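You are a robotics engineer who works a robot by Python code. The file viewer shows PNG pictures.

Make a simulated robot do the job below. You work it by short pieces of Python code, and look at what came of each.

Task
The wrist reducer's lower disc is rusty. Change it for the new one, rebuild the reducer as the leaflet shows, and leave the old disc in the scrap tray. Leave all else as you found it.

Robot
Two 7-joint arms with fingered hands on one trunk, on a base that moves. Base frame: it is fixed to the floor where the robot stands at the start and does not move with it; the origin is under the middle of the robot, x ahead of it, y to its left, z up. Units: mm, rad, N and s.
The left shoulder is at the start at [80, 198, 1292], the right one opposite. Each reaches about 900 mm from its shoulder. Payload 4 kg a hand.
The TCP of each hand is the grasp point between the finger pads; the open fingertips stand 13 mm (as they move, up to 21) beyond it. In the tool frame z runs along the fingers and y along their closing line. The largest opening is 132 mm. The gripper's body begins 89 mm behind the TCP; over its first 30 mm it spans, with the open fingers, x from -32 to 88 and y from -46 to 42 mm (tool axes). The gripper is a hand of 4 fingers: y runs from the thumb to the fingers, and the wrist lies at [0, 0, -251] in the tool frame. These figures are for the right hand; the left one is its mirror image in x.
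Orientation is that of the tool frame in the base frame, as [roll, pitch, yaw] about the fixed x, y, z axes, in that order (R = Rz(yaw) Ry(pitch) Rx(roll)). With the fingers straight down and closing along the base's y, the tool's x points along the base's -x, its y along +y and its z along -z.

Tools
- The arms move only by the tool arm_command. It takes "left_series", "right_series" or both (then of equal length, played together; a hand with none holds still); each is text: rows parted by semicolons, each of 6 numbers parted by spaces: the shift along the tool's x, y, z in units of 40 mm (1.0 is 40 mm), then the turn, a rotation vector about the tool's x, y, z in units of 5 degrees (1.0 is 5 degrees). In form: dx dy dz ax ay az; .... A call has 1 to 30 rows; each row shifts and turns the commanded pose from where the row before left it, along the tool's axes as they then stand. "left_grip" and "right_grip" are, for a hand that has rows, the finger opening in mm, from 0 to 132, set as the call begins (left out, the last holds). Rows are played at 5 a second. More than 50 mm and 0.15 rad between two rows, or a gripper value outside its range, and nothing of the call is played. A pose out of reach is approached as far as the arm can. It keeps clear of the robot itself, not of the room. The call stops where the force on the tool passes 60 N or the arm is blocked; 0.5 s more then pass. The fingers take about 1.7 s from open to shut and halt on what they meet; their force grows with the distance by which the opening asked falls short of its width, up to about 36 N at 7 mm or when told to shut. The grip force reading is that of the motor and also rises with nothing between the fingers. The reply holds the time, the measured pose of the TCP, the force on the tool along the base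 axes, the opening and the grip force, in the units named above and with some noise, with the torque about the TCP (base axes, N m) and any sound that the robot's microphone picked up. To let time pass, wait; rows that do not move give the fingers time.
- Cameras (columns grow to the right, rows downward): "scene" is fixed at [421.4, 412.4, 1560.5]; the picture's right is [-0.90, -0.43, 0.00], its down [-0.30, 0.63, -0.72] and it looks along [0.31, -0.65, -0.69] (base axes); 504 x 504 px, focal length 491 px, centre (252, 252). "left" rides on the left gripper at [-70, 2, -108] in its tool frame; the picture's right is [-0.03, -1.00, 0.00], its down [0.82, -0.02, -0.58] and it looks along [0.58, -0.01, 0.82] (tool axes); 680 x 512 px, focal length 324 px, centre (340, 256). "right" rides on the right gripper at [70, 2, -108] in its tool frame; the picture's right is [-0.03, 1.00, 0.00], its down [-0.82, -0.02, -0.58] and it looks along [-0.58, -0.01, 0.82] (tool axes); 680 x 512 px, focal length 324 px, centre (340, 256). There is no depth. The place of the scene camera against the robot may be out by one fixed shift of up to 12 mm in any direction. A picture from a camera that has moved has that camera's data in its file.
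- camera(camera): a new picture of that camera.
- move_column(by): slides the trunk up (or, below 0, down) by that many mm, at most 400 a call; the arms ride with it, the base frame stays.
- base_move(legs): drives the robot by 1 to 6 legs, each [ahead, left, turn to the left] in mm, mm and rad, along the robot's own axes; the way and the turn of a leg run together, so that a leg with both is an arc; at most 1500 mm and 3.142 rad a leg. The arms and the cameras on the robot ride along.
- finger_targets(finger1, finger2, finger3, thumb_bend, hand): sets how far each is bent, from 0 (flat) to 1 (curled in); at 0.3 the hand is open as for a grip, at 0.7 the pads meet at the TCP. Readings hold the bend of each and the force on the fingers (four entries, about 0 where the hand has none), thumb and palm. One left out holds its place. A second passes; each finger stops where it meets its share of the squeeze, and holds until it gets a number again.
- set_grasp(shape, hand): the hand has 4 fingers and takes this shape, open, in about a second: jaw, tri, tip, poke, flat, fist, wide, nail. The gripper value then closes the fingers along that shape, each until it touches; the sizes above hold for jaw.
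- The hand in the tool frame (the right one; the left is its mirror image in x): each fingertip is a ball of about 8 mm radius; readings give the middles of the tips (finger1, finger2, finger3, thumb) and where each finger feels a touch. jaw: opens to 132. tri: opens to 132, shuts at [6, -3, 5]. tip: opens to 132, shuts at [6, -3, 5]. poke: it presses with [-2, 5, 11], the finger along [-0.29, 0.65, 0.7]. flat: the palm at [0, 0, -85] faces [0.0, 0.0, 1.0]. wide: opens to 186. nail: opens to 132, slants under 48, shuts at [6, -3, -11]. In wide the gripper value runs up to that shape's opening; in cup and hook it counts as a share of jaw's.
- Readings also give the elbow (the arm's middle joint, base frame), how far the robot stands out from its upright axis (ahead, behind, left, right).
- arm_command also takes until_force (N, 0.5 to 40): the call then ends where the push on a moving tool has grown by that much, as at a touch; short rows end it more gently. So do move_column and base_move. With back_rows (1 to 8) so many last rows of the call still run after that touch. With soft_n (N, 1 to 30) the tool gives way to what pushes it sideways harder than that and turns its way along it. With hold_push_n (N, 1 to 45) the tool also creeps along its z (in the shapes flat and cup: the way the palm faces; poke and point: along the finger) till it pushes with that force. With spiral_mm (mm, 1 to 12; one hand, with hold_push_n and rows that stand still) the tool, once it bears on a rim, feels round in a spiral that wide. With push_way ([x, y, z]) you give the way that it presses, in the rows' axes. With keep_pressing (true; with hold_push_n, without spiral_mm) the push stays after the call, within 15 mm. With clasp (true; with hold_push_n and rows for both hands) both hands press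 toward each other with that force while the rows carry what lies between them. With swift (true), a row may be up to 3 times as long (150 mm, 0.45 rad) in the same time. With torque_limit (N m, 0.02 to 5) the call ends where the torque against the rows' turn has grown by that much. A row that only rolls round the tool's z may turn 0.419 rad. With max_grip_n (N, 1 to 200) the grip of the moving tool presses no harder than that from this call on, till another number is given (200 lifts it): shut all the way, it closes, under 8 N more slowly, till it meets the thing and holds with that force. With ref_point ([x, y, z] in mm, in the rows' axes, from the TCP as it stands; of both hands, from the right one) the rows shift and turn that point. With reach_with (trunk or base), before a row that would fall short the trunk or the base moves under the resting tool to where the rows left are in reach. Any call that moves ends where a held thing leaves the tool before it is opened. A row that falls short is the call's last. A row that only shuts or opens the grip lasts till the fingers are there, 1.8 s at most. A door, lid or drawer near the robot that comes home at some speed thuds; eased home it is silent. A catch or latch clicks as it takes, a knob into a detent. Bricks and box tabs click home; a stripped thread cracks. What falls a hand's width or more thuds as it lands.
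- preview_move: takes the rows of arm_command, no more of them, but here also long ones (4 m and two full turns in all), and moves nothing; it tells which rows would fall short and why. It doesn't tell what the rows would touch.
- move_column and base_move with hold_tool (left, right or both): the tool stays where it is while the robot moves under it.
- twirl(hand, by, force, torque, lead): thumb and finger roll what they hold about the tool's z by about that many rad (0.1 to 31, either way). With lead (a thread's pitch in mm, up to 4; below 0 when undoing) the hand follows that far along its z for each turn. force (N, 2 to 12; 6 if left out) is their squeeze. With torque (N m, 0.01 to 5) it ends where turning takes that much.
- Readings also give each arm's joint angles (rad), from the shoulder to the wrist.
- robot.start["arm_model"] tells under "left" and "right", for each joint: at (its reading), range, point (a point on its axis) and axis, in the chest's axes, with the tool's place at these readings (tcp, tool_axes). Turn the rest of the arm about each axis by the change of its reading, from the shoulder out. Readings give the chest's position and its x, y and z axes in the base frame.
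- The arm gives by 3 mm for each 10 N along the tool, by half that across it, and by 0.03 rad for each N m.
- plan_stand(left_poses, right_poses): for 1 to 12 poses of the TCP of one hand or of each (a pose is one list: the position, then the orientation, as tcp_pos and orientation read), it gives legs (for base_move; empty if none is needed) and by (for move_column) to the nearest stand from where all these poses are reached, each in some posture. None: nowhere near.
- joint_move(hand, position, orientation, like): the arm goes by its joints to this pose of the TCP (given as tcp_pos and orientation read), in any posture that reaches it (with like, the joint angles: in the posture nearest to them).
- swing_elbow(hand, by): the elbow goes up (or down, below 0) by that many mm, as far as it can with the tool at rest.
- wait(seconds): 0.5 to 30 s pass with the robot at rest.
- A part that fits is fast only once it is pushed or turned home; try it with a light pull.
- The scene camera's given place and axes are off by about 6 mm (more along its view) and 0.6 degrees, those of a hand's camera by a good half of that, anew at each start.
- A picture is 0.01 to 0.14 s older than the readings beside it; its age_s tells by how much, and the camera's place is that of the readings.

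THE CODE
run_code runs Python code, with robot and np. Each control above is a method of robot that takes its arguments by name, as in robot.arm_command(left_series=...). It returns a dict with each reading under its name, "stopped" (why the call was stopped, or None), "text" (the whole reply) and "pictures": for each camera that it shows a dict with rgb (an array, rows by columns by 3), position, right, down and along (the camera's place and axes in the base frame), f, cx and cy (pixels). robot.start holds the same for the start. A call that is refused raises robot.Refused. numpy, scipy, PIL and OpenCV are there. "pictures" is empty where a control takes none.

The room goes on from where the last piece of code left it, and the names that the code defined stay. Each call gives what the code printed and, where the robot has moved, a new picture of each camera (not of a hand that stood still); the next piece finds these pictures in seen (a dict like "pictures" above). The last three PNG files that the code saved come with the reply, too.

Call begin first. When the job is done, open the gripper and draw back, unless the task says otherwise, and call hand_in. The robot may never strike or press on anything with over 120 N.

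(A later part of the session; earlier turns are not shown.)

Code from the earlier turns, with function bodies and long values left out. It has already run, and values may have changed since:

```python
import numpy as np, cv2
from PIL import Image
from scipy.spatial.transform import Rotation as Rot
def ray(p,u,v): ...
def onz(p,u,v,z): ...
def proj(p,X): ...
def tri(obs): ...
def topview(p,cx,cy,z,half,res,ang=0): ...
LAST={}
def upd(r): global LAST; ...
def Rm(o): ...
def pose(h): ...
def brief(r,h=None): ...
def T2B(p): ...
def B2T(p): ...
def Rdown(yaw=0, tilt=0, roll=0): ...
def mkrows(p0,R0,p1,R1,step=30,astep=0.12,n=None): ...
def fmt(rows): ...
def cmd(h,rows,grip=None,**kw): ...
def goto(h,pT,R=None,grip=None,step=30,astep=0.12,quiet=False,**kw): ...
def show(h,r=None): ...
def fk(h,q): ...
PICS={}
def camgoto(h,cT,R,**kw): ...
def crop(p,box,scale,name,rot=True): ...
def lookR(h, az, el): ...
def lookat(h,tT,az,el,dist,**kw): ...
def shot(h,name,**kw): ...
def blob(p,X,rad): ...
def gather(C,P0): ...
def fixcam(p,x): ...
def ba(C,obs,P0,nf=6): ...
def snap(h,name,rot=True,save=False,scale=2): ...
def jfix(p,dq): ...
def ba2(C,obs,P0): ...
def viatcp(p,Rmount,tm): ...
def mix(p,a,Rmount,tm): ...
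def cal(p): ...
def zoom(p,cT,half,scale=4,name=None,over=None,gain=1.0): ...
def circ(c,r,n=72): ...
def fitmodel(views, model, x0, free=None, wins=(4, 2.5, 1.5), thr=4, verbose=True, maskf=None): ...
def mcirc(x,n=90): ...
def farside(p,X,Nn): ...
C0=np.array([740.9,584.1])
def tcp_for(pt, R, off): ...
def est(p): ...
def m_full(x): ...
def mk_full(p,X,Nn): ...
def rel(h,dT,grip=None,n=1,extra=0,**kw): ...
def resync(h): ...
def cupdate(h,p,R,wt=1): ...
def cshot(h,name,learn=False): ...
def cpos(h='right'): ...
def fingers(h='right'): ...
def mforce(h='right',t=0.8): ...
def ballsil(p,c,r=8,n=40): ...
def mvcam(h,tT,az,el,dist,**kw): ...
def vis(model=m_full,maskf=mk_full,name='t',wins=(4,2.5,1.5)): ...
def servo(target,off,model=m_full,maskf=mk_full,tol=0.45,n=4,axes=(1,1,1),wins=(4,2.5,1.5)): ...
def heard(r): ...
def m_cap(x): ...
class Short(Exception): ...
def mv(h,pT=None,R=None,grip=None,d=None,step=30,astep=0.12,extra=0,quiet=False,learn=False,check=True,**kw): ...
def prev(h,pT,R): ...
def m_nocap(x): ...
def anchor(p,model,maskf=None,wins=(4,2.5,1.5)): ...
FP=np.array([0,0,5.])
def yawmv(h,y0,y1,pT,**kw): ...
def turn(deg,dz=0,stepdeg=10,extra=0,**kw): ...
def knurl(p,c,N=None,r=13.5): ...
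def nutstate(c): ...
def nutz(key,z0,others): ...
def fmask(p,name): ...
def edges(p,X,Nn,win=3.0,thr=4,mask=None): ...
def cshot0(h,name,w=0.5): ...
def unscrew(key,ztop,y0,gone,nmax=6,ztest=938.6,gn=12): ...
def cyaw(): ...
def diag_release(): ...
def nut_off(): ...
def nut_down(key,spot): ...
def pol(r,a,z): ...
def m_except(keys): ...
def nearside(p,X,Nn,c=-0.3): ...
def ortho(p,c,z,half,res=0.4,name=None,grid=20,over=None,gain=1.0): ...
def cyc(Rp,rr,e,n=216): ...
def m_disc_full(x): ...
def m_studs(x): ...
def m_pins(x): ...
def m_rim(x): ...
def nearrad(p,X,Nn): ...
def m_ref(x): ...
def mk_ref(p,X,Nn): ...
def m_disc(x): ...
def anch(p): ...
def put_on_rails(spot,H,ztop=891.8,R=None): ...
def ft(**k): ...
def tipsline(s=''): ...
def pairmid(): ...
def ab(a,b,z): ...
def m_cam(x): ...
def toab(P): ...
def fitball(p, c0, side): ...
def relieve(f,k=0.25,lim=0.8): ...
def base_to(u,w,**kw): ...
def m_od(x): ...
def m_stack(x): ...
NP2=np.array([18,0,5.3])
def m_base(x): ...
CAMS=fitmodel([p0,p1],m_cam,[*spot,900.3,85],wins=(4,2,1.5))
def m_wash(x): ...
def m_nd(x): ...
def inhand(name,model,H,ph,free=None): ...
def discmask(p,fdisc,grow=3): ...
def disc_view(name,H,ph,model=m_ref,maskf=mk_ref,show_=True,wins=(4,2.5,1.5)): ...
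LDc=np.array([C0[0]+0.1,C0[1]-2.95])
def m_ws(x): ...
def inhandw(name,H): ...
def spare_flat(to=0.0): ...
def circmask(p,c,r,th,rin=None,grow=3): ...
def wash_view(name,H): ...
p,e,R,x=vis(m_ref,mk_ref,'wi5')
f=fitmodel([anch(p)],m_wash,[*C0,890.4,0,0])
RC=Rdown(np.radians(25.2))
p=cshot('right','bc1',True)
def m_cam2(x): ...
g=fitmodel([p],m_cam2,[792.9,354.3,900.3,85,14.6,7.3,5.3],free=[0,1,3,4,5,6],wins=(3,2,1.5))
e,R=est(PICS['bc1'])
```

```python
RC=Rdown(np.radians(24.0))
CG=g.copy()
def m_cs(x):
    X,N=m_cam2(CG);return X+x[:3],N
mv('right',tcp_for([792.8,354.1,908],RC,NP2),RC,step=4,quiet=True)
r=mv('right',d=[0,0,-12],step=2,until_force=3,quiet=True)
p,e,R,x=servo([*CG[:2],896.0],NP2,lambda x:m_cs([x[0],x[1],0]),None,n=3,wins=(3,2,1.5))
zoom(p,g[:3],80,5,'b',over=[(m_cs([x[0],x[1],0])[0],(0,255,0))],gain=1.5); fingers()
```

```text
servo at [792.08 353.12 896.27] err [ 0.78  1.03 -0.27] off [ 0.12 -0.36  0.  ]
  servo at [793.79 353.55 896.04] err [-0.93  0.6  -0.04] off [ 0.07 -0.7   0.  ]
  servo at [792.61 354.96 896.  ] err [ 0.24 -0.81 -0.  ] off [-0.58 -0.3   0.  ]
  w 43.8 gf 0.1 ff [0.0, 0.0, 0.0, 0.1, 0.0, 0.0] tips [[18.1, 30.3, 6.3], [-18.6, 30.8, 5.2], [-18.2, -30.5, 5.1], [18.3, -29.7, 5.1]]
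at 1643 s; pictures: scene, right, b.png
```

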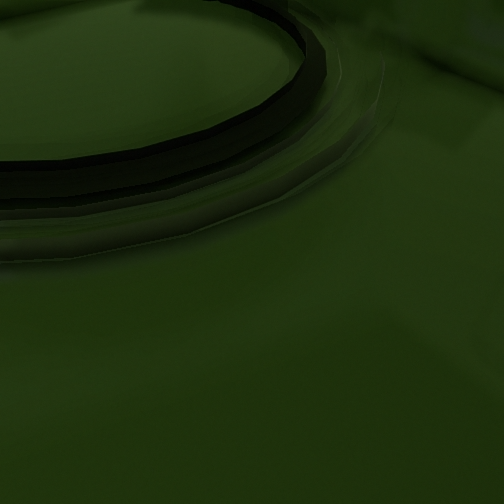

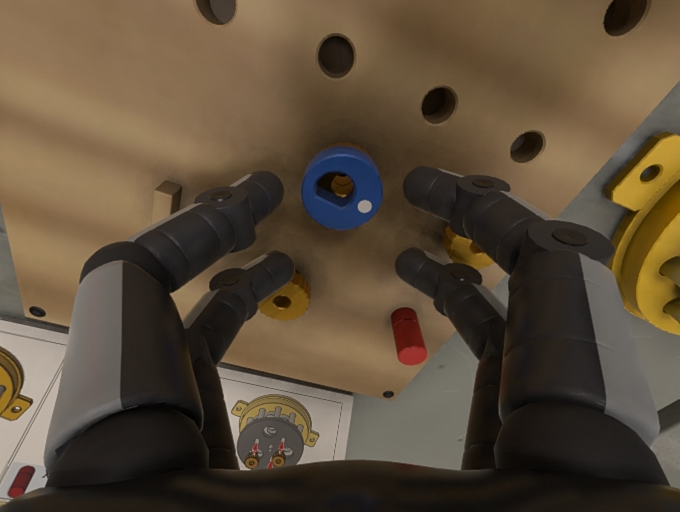

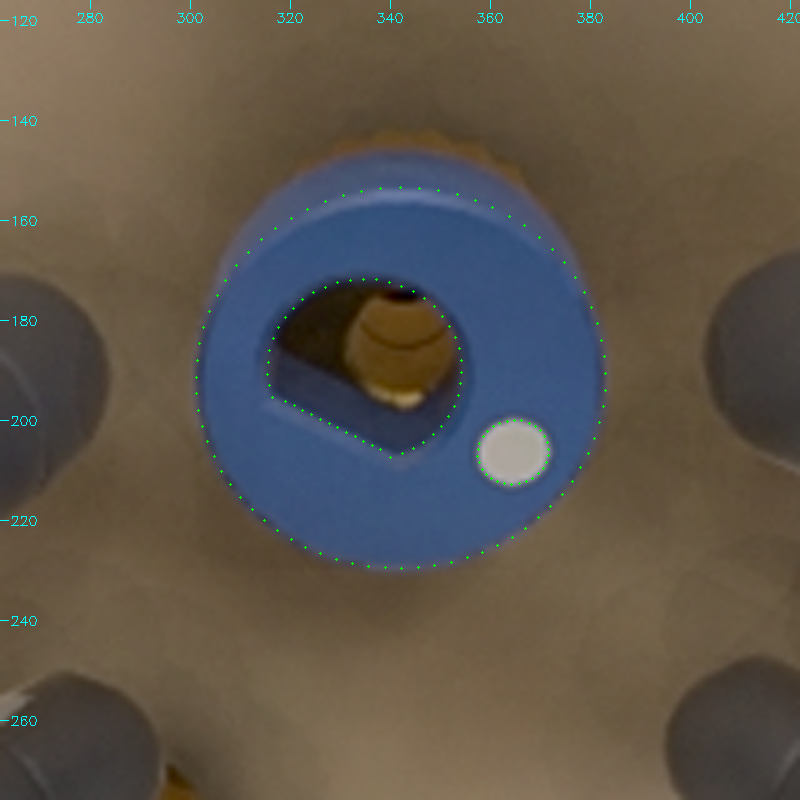

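```python
mv('right',d=[0,0,0],grip=16,max_grip_n=8.5,extra=8); fingers(); print(LAST['right_touch'],mforce(t=0.5))
def inhandc(name,H,ph,free=(0,1,3)):
    p=cshot('right',name,True);e,R=est(PICS[name]);yaw=np.degrees(np.arctan2(R[1,1],R[0,1]))-90
    f=fitmodel([p],m_cam2,[*(e+R@H),yaw+ph,*CG[4:7],0,0],free=list(free),wins=(3,2,1.5))
    Hn=R.T@(f[:3]-e);print('H',Hn,'rel',f[3]-yaw,'yaw',yaw)
    return p,f,Hn,f[3]-yaw
p,f,HC,CPH=inhandc('bc2',np.array([18,-0.8,1.0]),59.1)
mv('right',d=[0,0,6],step=2,quiet=True); fingers()
p,f,HC,CPH=inhandc('bc3',HC,CPH)
mv('right',d=[0,0,14],step=3,quiet=True); fingers()
p,f,HC,CPH=inhandc('bc3',HC,CPH)
fitmodel([p],m_cam2,f,free=[0,1,2,3,7,8],wins=(2,1.5))
zoom(p,f[:3],80,5,'b',over=[(m_cam2(f)[0],(0,255,0))],gain=1.5)
```

```text
right T=[808.35 361.66 901.2 ] yaw=24.1 zax=[-0.004, -0.003, -1.0] F=[ 0.3 -0.1 -0.2] M=[-0.03  0.01 -0.02] w=23.7 gf=8.7 stop=None
  w 23.7 gf 8.7 ff [7.5, 0.0, 0.1, 0.0, 7.6, 0.1] tips [[17.1, 19.9, 4.9], [-18.2, 7.9, 2.5], [-18.6, -8.2, 0.8], [18.4, -20.4, 4.7]]
[[18.9, 15.6, 5.2], None, None, [17.8, -15.6, 5.3]] [ 0.16 -0.04 -0.22]
fit [792.39 354.39 900.16  83.39  14.85   7.     4.77   0.     0.  ] n [119] of 151 med|r| 0.18
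H [17.73 -0.44  1.  ] rel 59.32738203172468 yaw 24.06635325883093
  w 23.7 gf 8.1 ff [7.6, 0.0, 0.1, 0.0, 7.5, 0.0] tips [[17.1, 19.9, 4.9], [-18.2, 7.9, 2.5], [-18.6, -8.2, 0.8], [18.4, -20.4, 4.7]]
fit [792.83 354.81 907.28  83.33  14.85   7.     4.77   0.     0.  ] n [117] of 151 med|r| 0.19
H [17.73 -0.42  1.  ] rel 59.32640547578639 yaw 24.00311124028518
  w 23.7 gf 8.3 ff [7.6, 0.1, 0.0, 0.0, 7.6, 0.0] tips [[17.1, 19.9, 4.9], [-18.2, 7.9, 2.5], [-18.6, -8.2, 0.8], [18.4, -20.4, 4.7]]
fit [792.65 355.94 919.51  83.47  14.85   7.     4.77   0.     0.  ] n [110] of 151 med|r| 0.16
H [17.72 -0.42  1.  ] rel 59.37514880551488 yaw 24.096685085704138
fit [792.3  355.77 920.43  83.14  14.85   7.     4.77  -1.     2.01] n [111] of 151 med|r| 0.13
at 1650 s; pictures: scene, right, b.png
```

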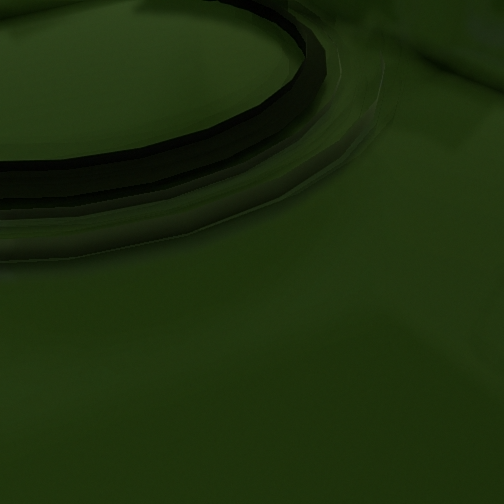

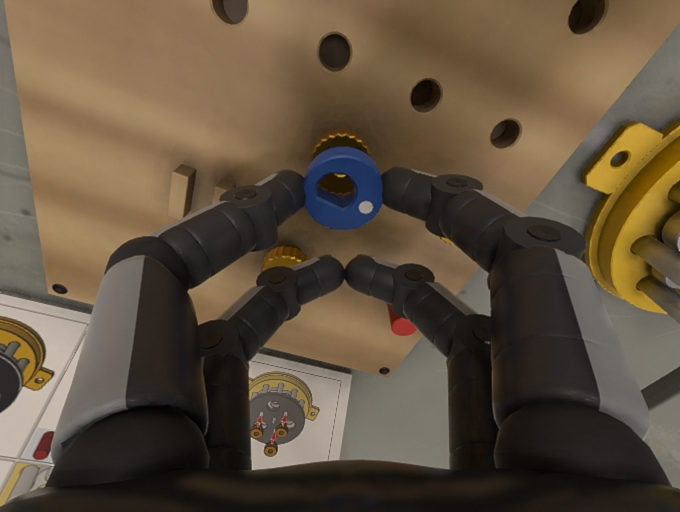

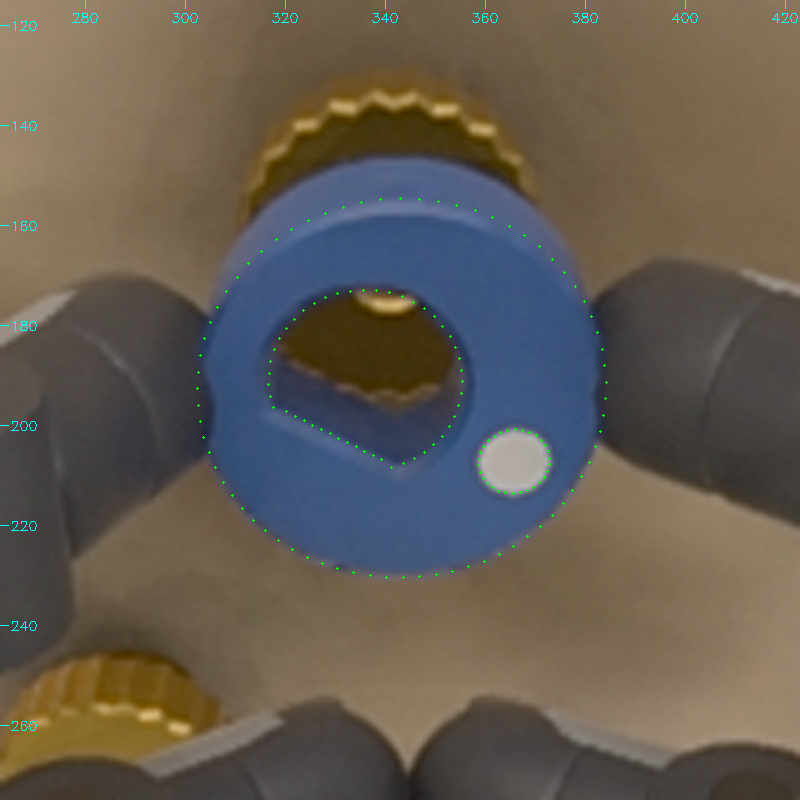

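```python
mv('right',d=[0,0,10],step=4,quiet=True)
spare_flat(0.08)
p,f,HC,CPH=inhandc('bc4',HC,CPH)
DOT=90.5
RC2=Rdown(np.radians(DOT-CPH))
UC=C0+3*np.array([np.cos(np.radians(DOT)),np.sin(np.radians(DOT))])
mv('right',d=[0,0,28],step=7,quiet=True)
mv('right',tcp_for([*UC,958],RC2,HC),RC2,step=12,quiet=True)
mv('right',tcp_for([*UC,942],RC2,HC),RC2,step=5); fingers()
def cam_view(name,H,ph):
    p,f,Hn,phn=inhandc(name,H,ph)
    q=dict(p);q['fm']=(p['fm']>0).astype(np.uint8)|circmask(p,f[:3],15,10)
    x=fitmodel([q],m_ref,[0,0,0],maskf=mk_ref)
    bore=f[:2]-3*np.array([np.cos(np.radians(f[3])),np.sin(np.radians(f[3]))])-x[:2]
    print('cam true',f[:3]-x,f[3],'bore rel',bore-C0)
    zoom(p,f[:3],130,3,'a',over=[(m_cam2(f)[0],(0,255,0)),(m_ref(x)[0],(255,0,0))],gain=1.3)
    return p,f,x,Hn,phn,C0-bore
p,f,x,HC,CPH,err=cam_view('ci1',HC,CPH)
```

```text
11 [0.63, 0.14, 0.11, 0.62]
  w 25.9 gf 7.6 ff [7.8, 0.0, 0.1, 0.0, 7.8, 0.0] tips [[17.1, 19.9, 4.9], [-17.5, 90.3, -4.5], [-18.3, -93.9, -6.0], [18.5, -20.7, 4.7]]
fit [793.4  354.82 930.65  83.66  14.85   7.     4.77   0.     0.  ] n [119] of 151 med|r| 0.20
H [17.61 -0.38  1.  ] rel 59.633008774466845 yaw 24.02775970128907
right T=[756.16 596.94 943.8 ] yaw=30.4 zax=[0.001, -0.004, -1.0] F=[-0.1  0.2 -1.1] M=[0.02 0.02 0.  ] w=25.9 gf=8.4 stop=None
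  w 25.9 gf 8.4 ff [7.9, 0.0, 0.0, 0.1, 7.8, 0.1] tips [[17.1, 19.9, 4.9], [-17.5, 90.3, -4.5], [-18.3, -93.9, -6.0], [18.5, -20.7, 4.7]]
fit [741.52 587.78 942.65  90.27  14.85   7.     4.77   0.     0.  ] n [112] of 151 med|r| 0.19
H [17.55 -0.35  1.  ] rel 59.86604182347759 yaw 30.40327602281775
fit [ 0.17 -0.55 -0.16] n [170] of 436 med|r| 0.40
cam true [741.35 588.33 942.81] 90.26931784629534 bore rel [0.46 1.23]
at 1670 s; pictures: scene, right, a.png
```

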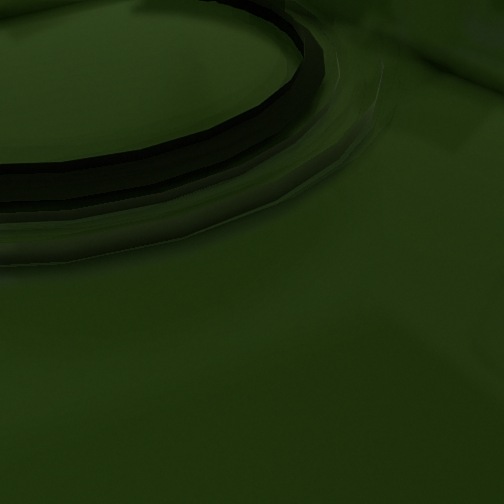

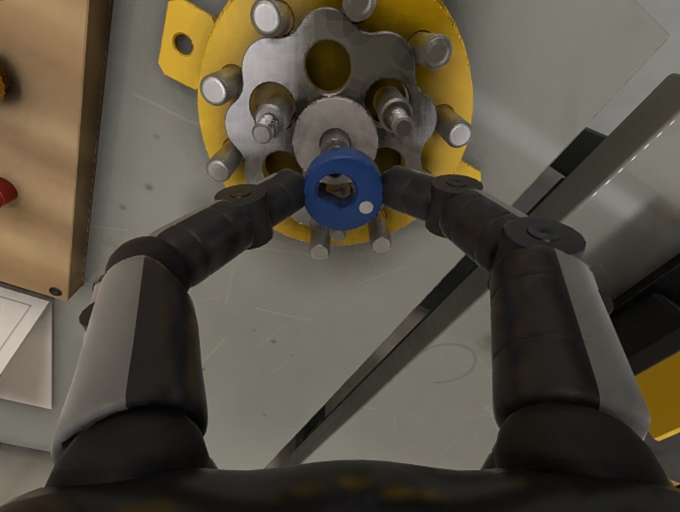

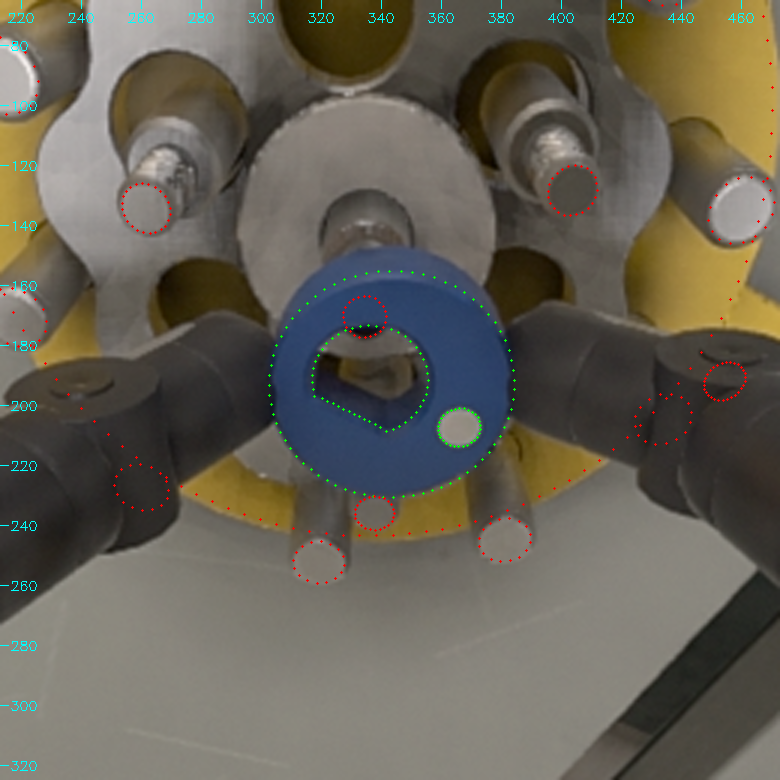

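```python
mv('right',d=[err[0]+0.7,err[1],-5],step=3,quiet=True)
p,f,x,HC,CPH,err=cam_view('ci2',HC,CPH)
mv('right',d=[err[0]+0.7,err[1],-1],step=3,quiet=True)
r=mv('right',d=[0,0,-23],step=1.5,until_force=2.0,quiet=True); fingers()
for i in range(3):
    p,f,x,HC,CPH,err=cam_view('ci2',HC,CPH)
    if np.abs(err).max()<0.35: break
    mv('right',d=[err[0]*.8,err[1]*.8,0],quiet=True)
print(mforce(t=0.5))
```

```text
fit [741.92 585.58 938.77  90.24  14.85   7.     4.77   0.     0.  ] n [109] of 151 med|r| 0.20
H [17.57 -0.37  1.  ] rel 59.863715563577 yaw 30.37264871429592
fit [ 0.92 -0.73  1.06] n [183] of 436 med|r| 0.34
cam true [741.   586.31 937.71] 90.23636427787292 bore rel [ 0.11 -0.79]
  w 25.9 gf 7.3 ff [7.8, 0.1, 0.0, 0.1, 7.8, 0.1] tips [[17.1, 19.9, 4.9], [-17.5, 90.3, -4.5], [-18.3, -93.9, -6.0], [18.5, -20.7, 4.7]]
fit [742.57 588.59 914.33  90.57  14.85   7.     4.77   0.     0.  ] n [102] of 151 med|r| 0.23
H [17.51 -0.38  1.  ] rel 60.176533339586115 yaw 30.392164316054675
fit [ 0.61  0.08 -0.71] n [163] of 436 med|r| 0.36
cam true [741.96 588.51 915.03] 90.56869765564079 bore rel [1.09 1.41]
fit [741.06 587.57 913.36  90.31  14.85   7.     4.77   0.     0.  ] n [97] of 151 med|r| 0.25
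H [17.61 -0.34  1.  ] rel 59.49042057906544 yaw 30.81650990087779
fit [ 0.03  0.33 -1.27] n [167] of 436 med|r| 0.43
cam true [741.03 587.23 914.63] 90.30693047994323 bore rel [0.15 0.13]
[-0.02  0.07  0.08]
at 1678 s; pictures: scene, right, a.png
```

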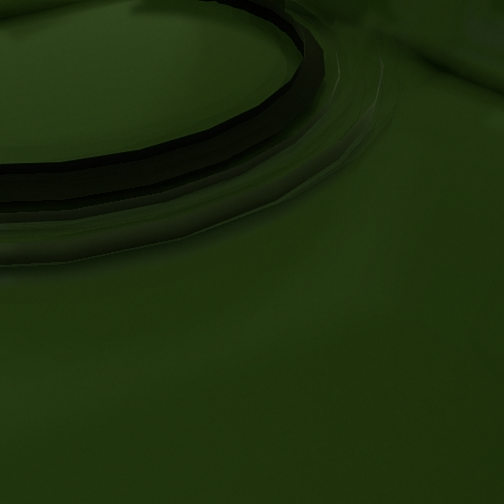

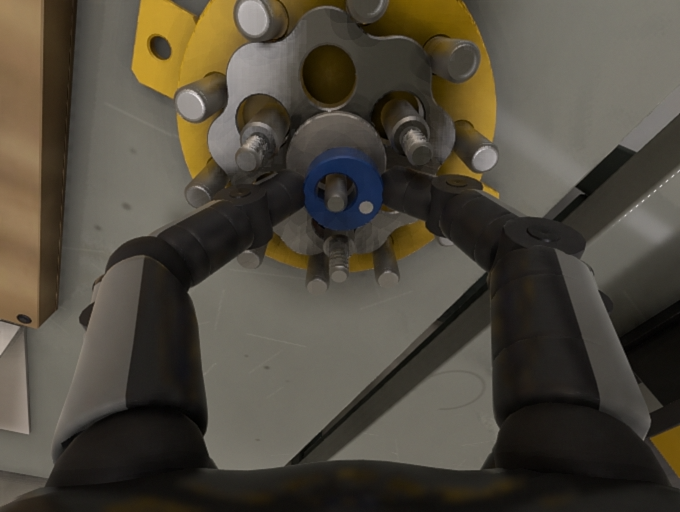

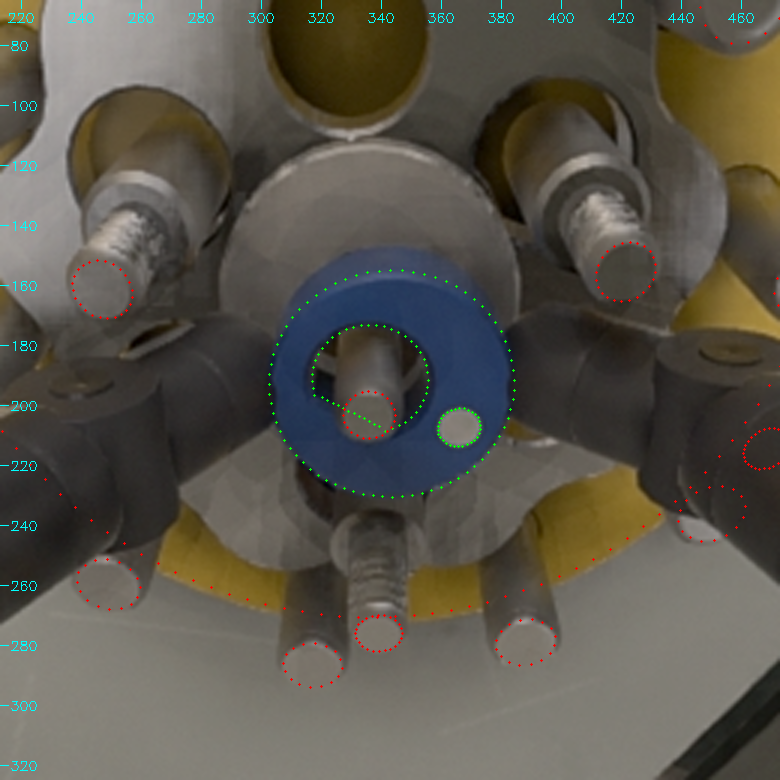

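```python
r=mv('right',d=[0,0,-9.5],step=0.6,until_force=2.0); fingers(); print(mforce(t=0.5))
p,f,x,HC,CPH,err=cam_view('ci3',HC,CPH)
```

```text
STOP: stopped in row 15 (right hand): the force on the tool changed by as much as was asked; the commanded pose now 
right T=[757.32 596.82 907.9 ] yaw=30.9 zax=[0.002, -0.001, -1.0] F=[-2.9  1.  -0.1] M=[-0.01  0.   -0.07] w=26.0 gf=7.6 stop=None
  w 26.0 gf 7.6 ff [8.4, 0.0, 0.0, 0.0, 6.7, 0.0] tips [[18.3, 21.1, 5.4], [-17.5, 90.3, -4.5], [-18.3, -93.9, -6.0], [19.5, -20.4, 5.1]]
[-1.85  1.09 -0.97]
fit [741.94 586.5  907.06  90.04  14.85   7.     4.77   0.     0.  ] n [100] of 151 med|r| 0.40
H [17.94  0.14  1.  ] rel 59.170742512713176 yaw 30.866495751450543
fit [ 1.23 -0.33 -0.33] n [150] of 436 med|r| 0.37
cam true [740.71 586.82 907.39] 90.03723826416372 bore rel [-0.19 -0.28]
at 1683 s; pictures: scene, right, a.png
```

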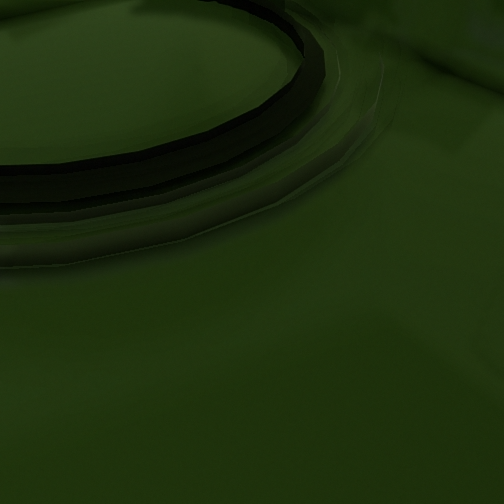

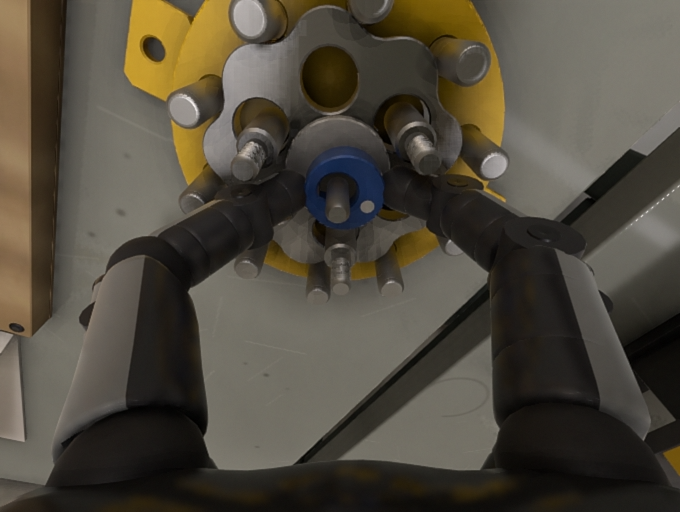

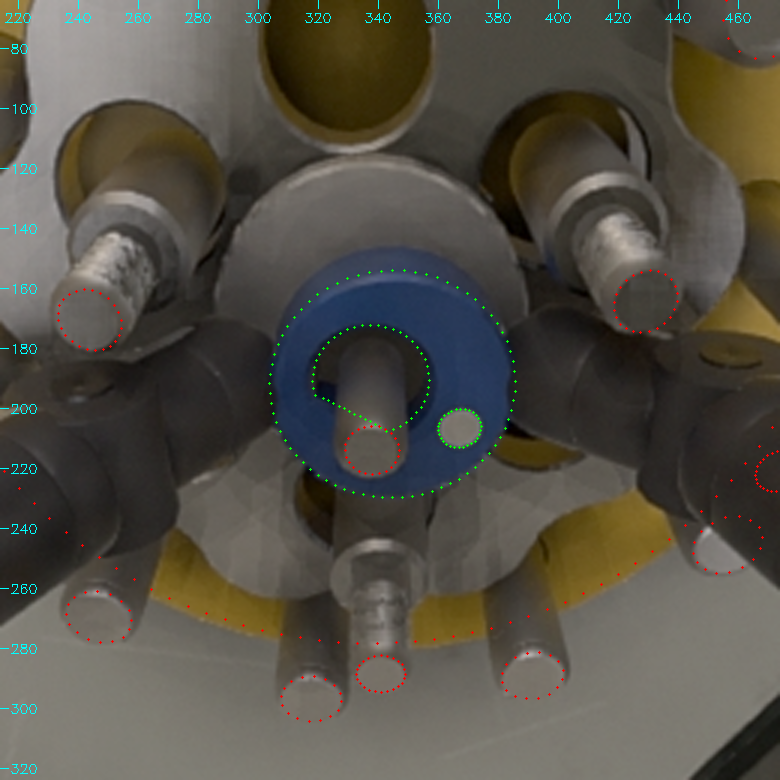

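```python
F=np.array([-1.85,1.09,0])
for i in range(5):
    mv('right',d=[F[0]*0.35,F[1]*0.35,-0.7 if i else 0],quiet=True); F=mforce(t=0.6); print(F,cpos()); 
    if F[2]>1.5: break
fingers(); print(LAST['right_touch'])
p,f,x,HC,CPH,err=cam_view('ci4',HC,CPH)
```

```text
[-0.26  0.09 -0.84] [756.72 595.97 908.06]
[ 0.6   0.02 -0.25] [756.63 596.   907.36]
[ 0.13 -0.89 -0.06] [756.84 596.   906.66]
[ 0.75 -0.72  0.03] [756.88 595.69 905.96]
[-0.45 -0.58  1.34] [757.14 595.44 905.26]
  w 25.9 gf 9.1 ff [7.9, 0.0, 0.0, 0.1, 9.9, 0.0] tips [[18.1, 21.0, 5.0], [-17.5, 90.3, -4.5], [-18.3, -93.9, -6.0], [18.0, -20.8, 5.3]]
[[19.1, 15.3, 5.0], None, None, [18.0, -16.3, 6.1]]
fit [741.79 587.14 903.52  88.76  14.85   7.     4.77   0.     0.  ] n [100] of 151 med|r| 0.43
H [18.07 -0.05  1.  ] rel 57.928474757287304 yaw 30.83461842363772
fit [ 1.41 -0.04 -0.5 ] n [131] of 436 med|r| 0.48
cam true [740.38 587.18 904.02] 88.76309318092503 bore rel [-0.58  0.08]
at 1689 s; pictures: scene, right, a.png
```

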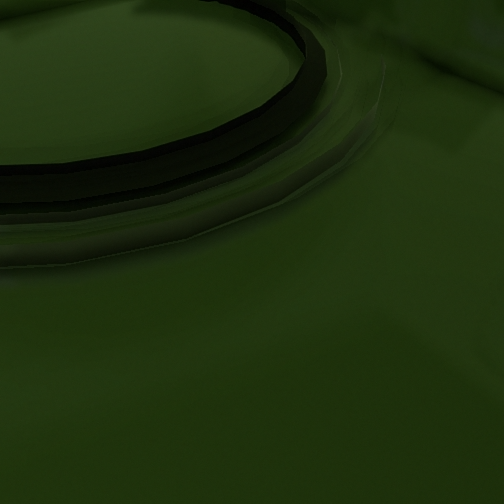

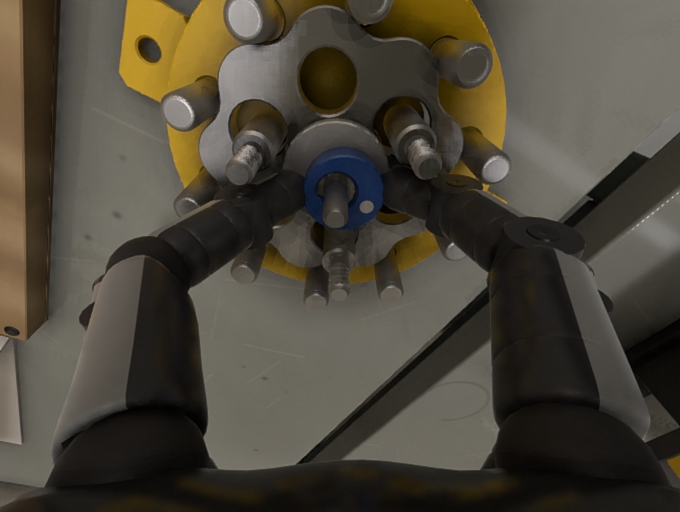

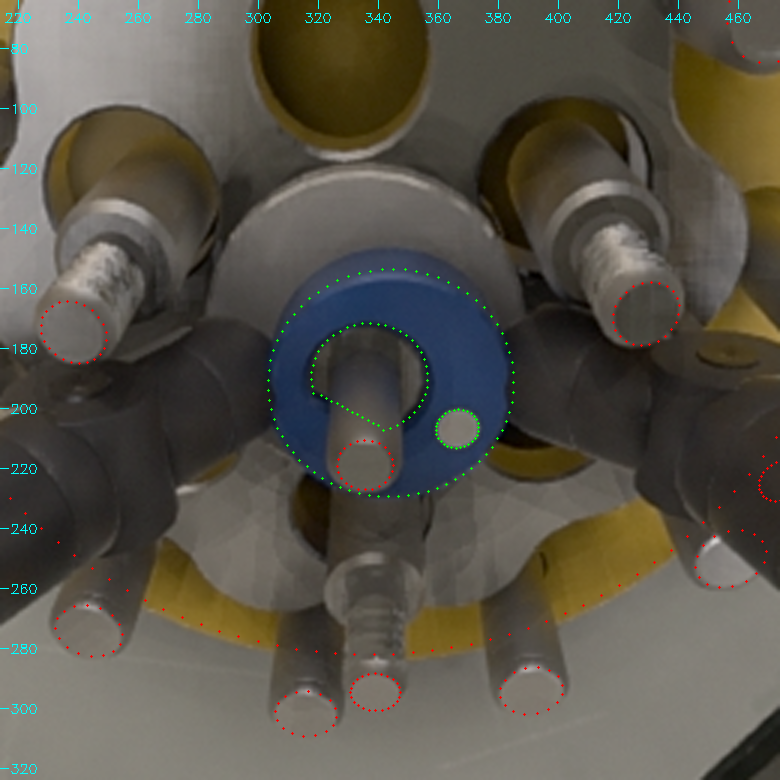

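```python
mv('right',d=[0,0,0.9],quiet=True)
ft(finger1=0.59,thumb_bend=0.57); fingers(); print(LAST['right_bend'],mforce(t=0.5)); fingers()
p=cshot('right','ci5',True)
zoom(p,[*C0,900],130,3,'a',over=[(m_cam2([*(UC+x[:2]),900.5+x[2],90,*CG[4:7]])[0],(0,255,0))],gain=1.3)
```

```text
w 38.7 gf 0.1 ff [0.0, 0.0, 0.0, 0.1, 0.0, 0.0] tips [[17.9, 25.7, 4.9], [-17.5, 90.3, -4.5], [-18.3, -93.9, -6.0], [19.0, -28.2, 4.3]]
[0.59, 0.14, 0.11, 0.56] [ 0.02 -0.09 -0.01]
  w 38.7 gf 0.1 ff [0.0, 0.0, 0.0, 0.1, 0.1, 0.0] tips [[18.3, 26.1, 5.4], [-17.5, 90.3, -4.5], [-18.3, -93.9, -6.0], [19.1, -26.9, 3.3]]
at 1691 s; pictures: scene, right, a.png
```

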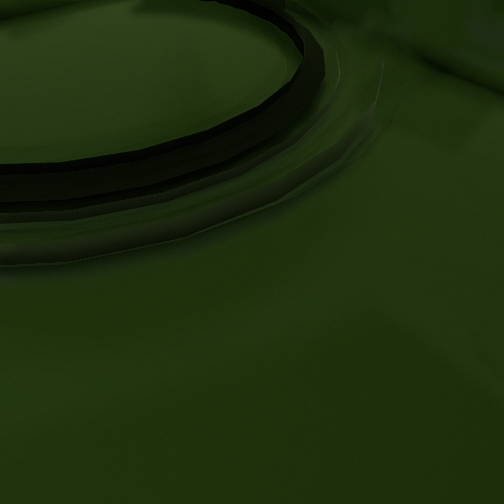

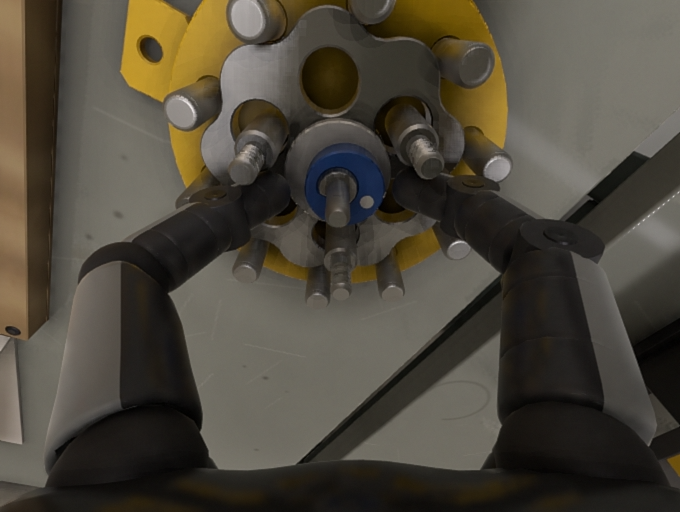

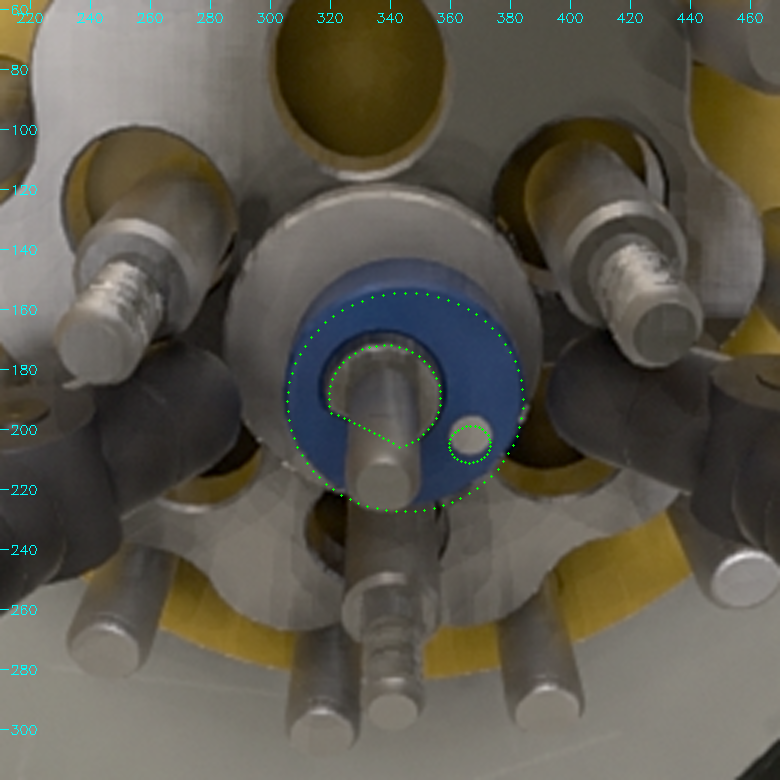

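```python
r=mv('right',d=[0,0,40],step=2.5,until_force=3,quiet=True)
p1,e,R,x=vis(m_ref,mk_ref,'cv1'); q1=anch(p1)
mv('right',d=[0,0,12],step=10,quiet=True)
mv('right',d=[0,0,0],grip=101,max_grip_n=17,extra=6,quiet=True)
mv('right',[782,584,948],Rdown(np.radians(1.3),np.radians(-20)),step=10,astep=0.08,quiet=True)
p2,e,R,x=vis(m_ref,mk_ref,'cv2'); q2=anch(p2)
mv('right',[700,584,950],Rdown(np.radians(1.3),np.radians(12)),step=10,astep=0.08,quiet=True)
p3,e,R,x=vis(m_ref,mk_ref,'cv3'); q3=anch(p3)
g=fitmodel([q1,q2,q3],lambda x:tuple(a[:102] for a in m_cam2(x)),[*UC,900.5,90,*CG[4:7],0,0],free=[0,1,2,3,4],wins=(3,2,1.5)); print(g[:2]-C0)
wv=fitmodel([q1,q2,q3],mcirc,[*C0,890.4,21],wins=(3,2,1.5))
dv=fitmodel([q1,q2,q3],m_disc,[*LDc,885.7,271.3,0,0],wins=(3,2,1.5))
Image.fromarray(np.hstack([zoom(q,[*C0,895],70,4,over=[(m_cam2(g)[0],(0,255,0)),(mcirc(wv,50)[0],(255,0,0))],gain=1.3) for q in(q2,q3)])).save('a.png')
```

```text
fit [740.98 586.96 900.29  91.19  14.97   7.     4.77   0.     0.  ] n [88, 102, 85] of 102 med|r| 0.15
[0.08 2.86]
fit [740.93 583.93 890.18  21.13] n [88, 86, 46] of 90 med|r| 0.27
fit [740.45 581.63 885.49 270.99   0.13  -0.44] n [296, 360, 338] of 480 med|r| 0.44
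at 1703 s; pictures: scene, right, a.png
```

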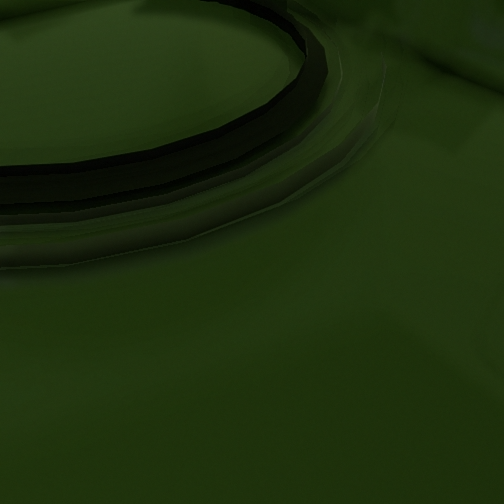

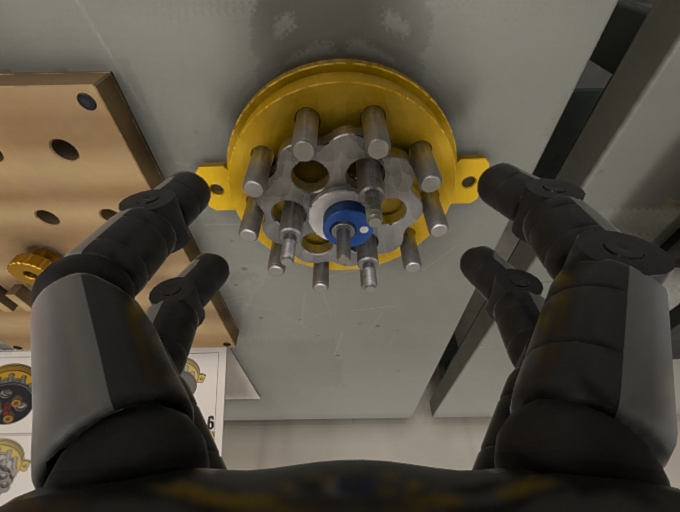

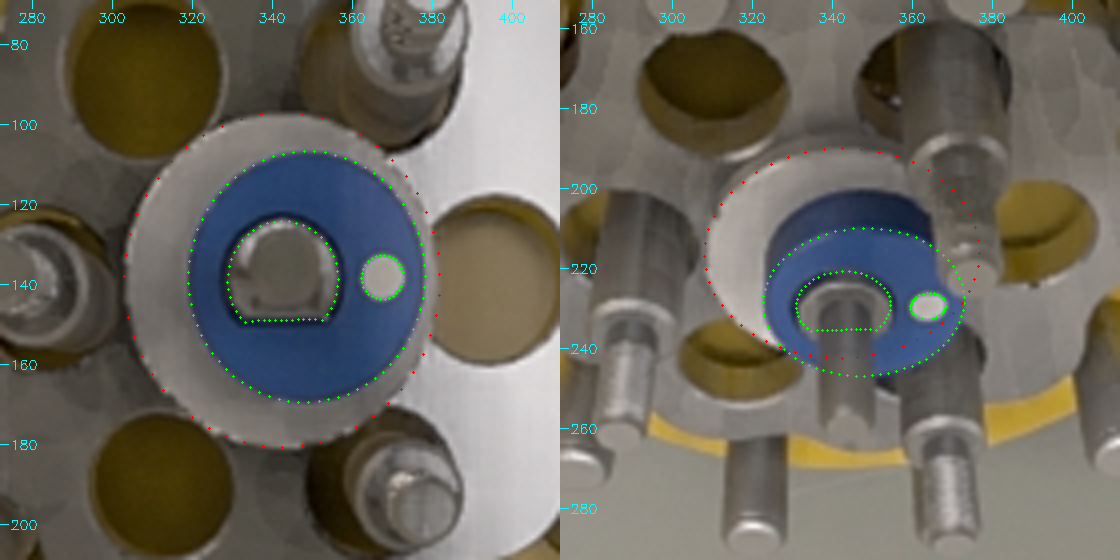

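```python
mv('right',[750,500,992],Rdown(np.radians(1.3)),step=15,astep=0.08,quiet=True)
base_to(248,-20)
Ru=Rdown(np.radians(-0.4))
mv('right',[765,-290,950],Ru,grip=101,step=15)
p=cshot('right','ud1',True)
fd=fitmodel([p],m_disc,[749.2,-293.4,891.8,89.6],wins=(8,4,2,1.5))
zoom(p,fd[:3],130,3,'a',over=[(m_disc(fd)[0],(0,255,0))])
```

```text
base None [] [ 252.65  -22.97 1422.6 ] [216.3, -126.5, -0.436]
right T=[ 764.07 -290.64  950.8 ] yaw=-0.3 zax=[-0.003, 0.002, -1.0] F=[-0.1 -0.8  0.6] M=[-0.01 -0.02 -0.01] w=101.1 gf=0.1 stop=None
fit [ 748.12 -293.86  891.63   89.71] n [456] of 480 med|r| 0.31
at 1716 s; pictures: scene, right, left, a.png
```

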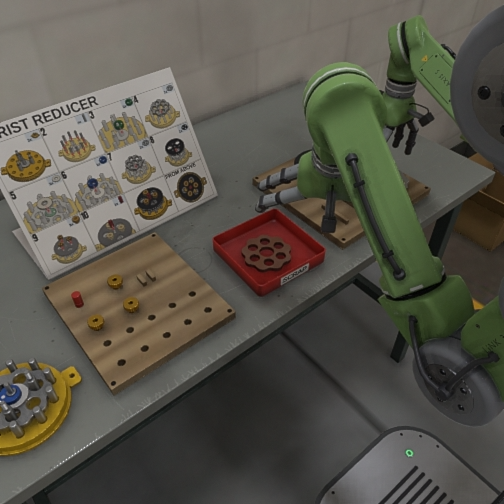

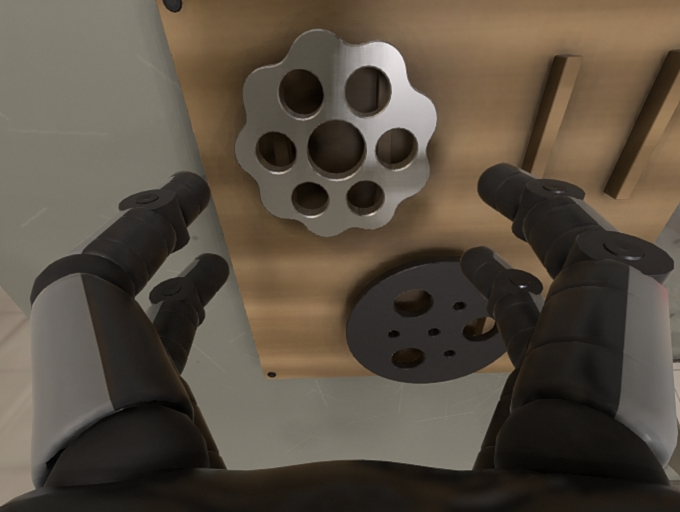

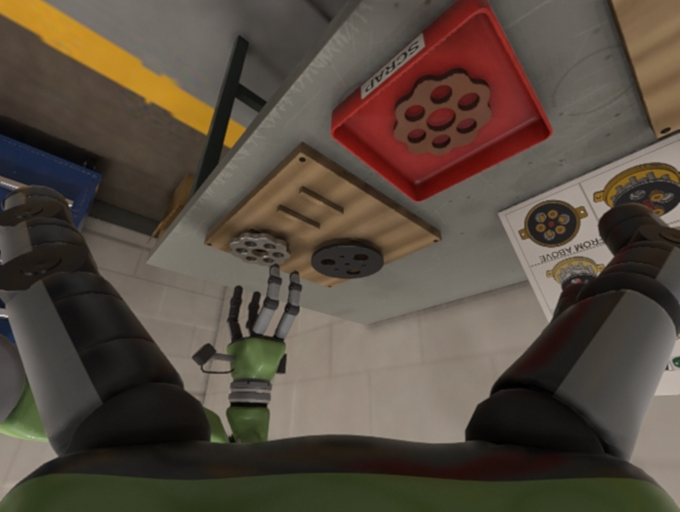

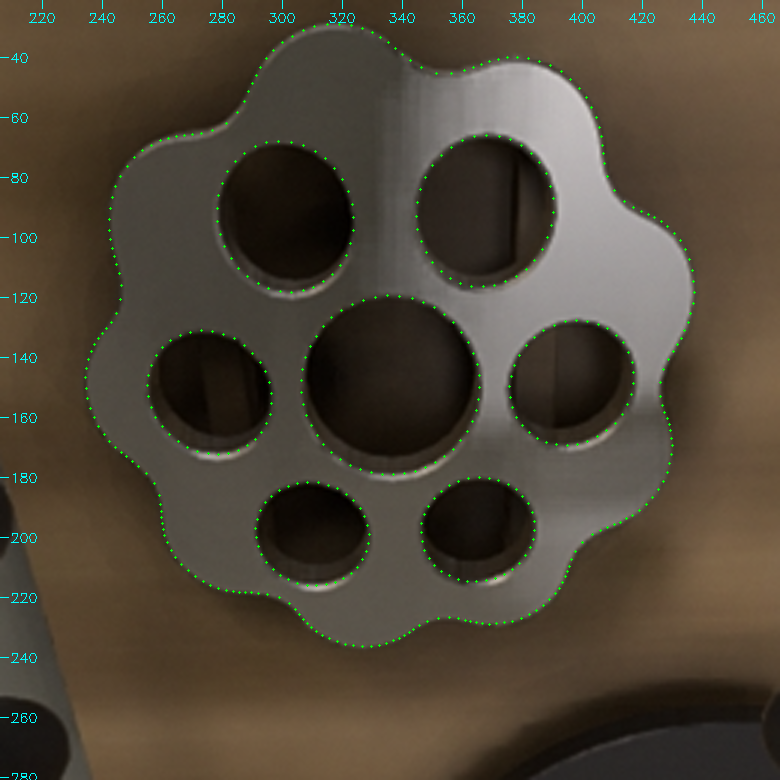

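```python
ND=np.array([748.6,-293.6,891.8,89.7])
Ru=Rdown(np.radians(-0.3))
gp=np.array([ND[0]+3.1*np.cos(np.radians(89.7)),ND[1]+3.1*np.sin(np.radians(89.7)),891.8-3.9])
mv('right',tcp_for(gp+[0,0,22],Ru,FP),Ru,step=10,quiet=True)
p,e,R,x=servo(gp+[0,0,22],FP,m_nd,None,n=2)
r=mv('right',d=[0,0,-22],step=3,until_force=5,quiet=True)
p,e,R,x=servo(gp,FP,m_nd,None,n=3)
mv('right',d=[0,0,0],grip=72,max_grip_n=17,extra=8); fingers(); print(LAST['right_touch'],mforce(t=0.5))
p,f,HD_,DPH=inhand('ud2',m_disc,np.array([0,-3,1.2]),90)
mv('right',d=[0,0,12],step=3,quiet=True); print(mforce(t=0.5)); fingers()
p,f,HD_,DPH=inhand('ud3',m_disc,HD_,DPH)
zoom(p,f[:3],170,2,'a',over=[(m_disc(f)[0],(0,255,0))])
```

```text
servo at [ 748.45 -290.46  910.05] err [ 0.17 -0.04 -0.15] off [-1.18  0.01 -0.21]
  servo at [ 749.06 -291.    886.95] err [-0.45  0.5   0.95] off [-0.08 -0.13 -0.16]
  servo at [ 747.88 -290.28  887.4 ] err [ 0.73 -0.22  0.5 ] off [-0.17 -0.49 -0.5 ]
  servo at [ 748.77 -290.46  887.65] err [-0.16 -0.04  0.25] off [ 0.28 -0.09  0.29]
right T=[ 749.43 -291.23  893.2 ] yaw=-0.3 zax=[-0.003, 0.0, -1.0] F=[0.8 0.3 0.2] M=[-0.05 -0.    0.01] w=85.9 gf=16.5 stop=None
  w 85.9 gf 16.5 ff [14.8, 14.7, 15.2, 0.0, 13.4, 0.1] tips [[18.0, 50.2, 5.0], [-18.9, 51.5, 5.1], [-18.0, -51.3, 5.7], [18.1, -50.6, 6.0]]
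[[17.2, 45.5, 5.5], [-17.3, 46.2, 4.2], [-17.9, -46.0, 4.6], [18.3, -47.1, 4.8]] [ 0.77  0.65 -0.23]
fit [ 749.04 -293.9   891.53   89.84    0.06   -0.46] n [369] of 480 med|r| 0.31
H [-0.31 -3.56  1.49] rel phase 90.14020176277431 yaw -0.2991793656061219
[ 0.14 -0.15 -4.15]
  w 85.8 gf 17.1 ff [14.7, 14.3, 15.3, 0.1, 13.5, 0.1] tips [[18.1, 51.1, 5.9], [-18.9, 51.5, 5.1], [-18.0, -51.3, 5.7], [18.1, -50.6, 6.0]]
fit [ 747.81 -294.18  904.03   89.95    0.37   -0.66] n [354] of 480 med|r| 0.31
H [-0.13 -3.59  1.61] rel phase 90.25660203476664 yaw -0.30322988025341147
at 1728 s; pictures: scene, right, a.png
```

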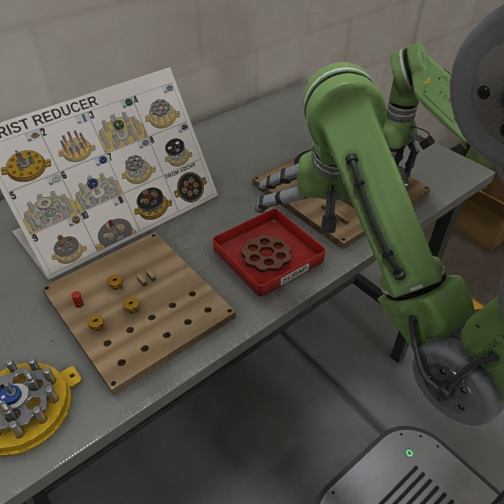

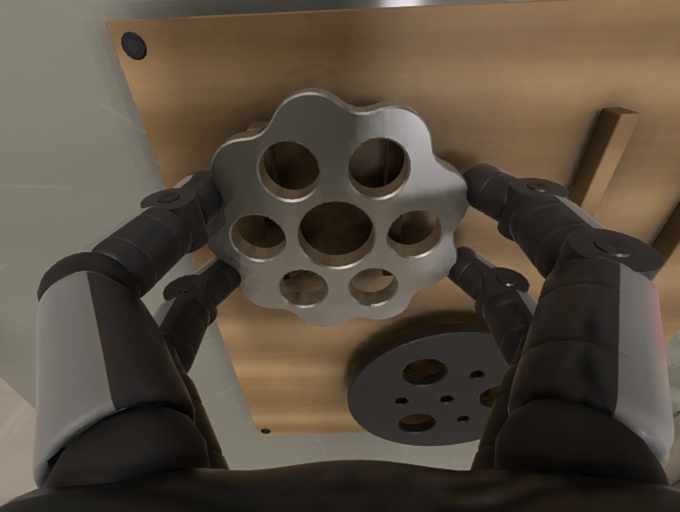

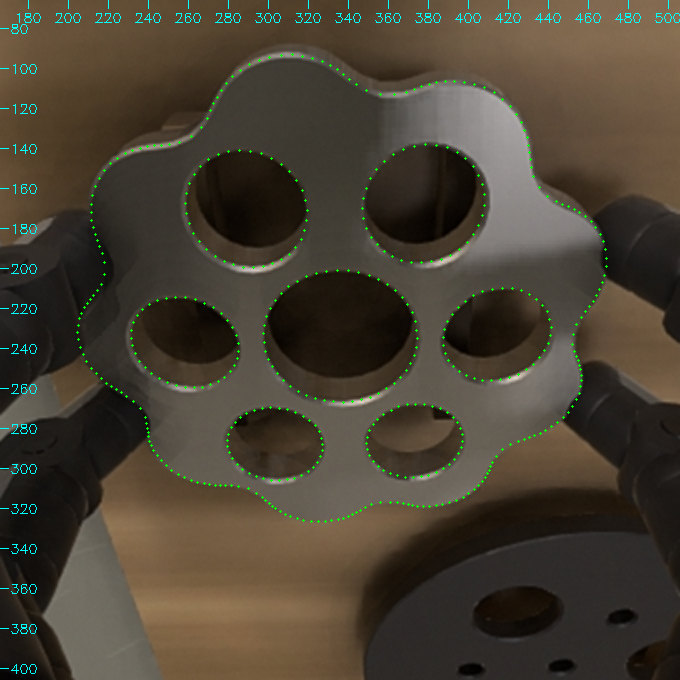

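```python
R11=Rdown(np.radians(1.1))
mv('right',[755,-170,992],R11,step=12,astep=0.06,quiet=True)
base_to(245,693)
UDc=np.array([C0[0],C0[1]+2.9])
mv('right',tcp_for([*UDc,975],R11,HD_),R11,step=10,quiet=True)
mv('right',tcp_for([*UDc,942],R11,HD_),R11,step=8)
for i in range(3):
    p,f,x,HD_,DPH=disc_view('ui1',HD_,DPH)
    err=np.array([*UDc,942])-(f[:3]-x);print('err',err)
    if np.abs(err[:2]).max()<0.6: break
    mv('right',d=[err[0]*.8,err[1]*.8,0],quiet=True)
```

```text
base None [] [ 247.04  702.65 1423.1 ] [519.0, 533.2, -0.434]
right T=[740.06 591.46 944.5 ] yaw=1.1 zax=[-0.005, -0.002, -1.0] F=[ 0.5  0.  -3.4] M=[ 0.01 -0.02  0.01] w=85.2 gf=17.4 stop=None
fit [740.67 587.41 942.29  91.77   0.27   0.  ] n [321] of 480 med|r| 0.35
H [-0.21 -3.9   1.54] rel phase 90.63156333214242 yaw 1.1366537390158982
fit [ 1.1  -1.03 -0.71] n [147] of 436 med|r| 0.37
disc true [739.58 588.44 943.01] [91.77  0.27  0.  ]
err [ 1.32 -1.44 -1.01]
fit [741.05 586.32 941.97  91.75   0.2   -0.02] n [336] of 480 med|r| 0.33
H [-0.2  -3.9   1.51] rel phase 90.60128638312666 yaw 1.148423404055336
fit [ 0.41 -0.71 -0.53] n [152] of 436 med|r| 0.41
disc true [740.64 587.03 942.5 ] [91.75  0.2  -0.02]
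err [ 0.26 -0.03 -0.5 ]
at 1743 s; pictures: scene, right, left, a.png
```

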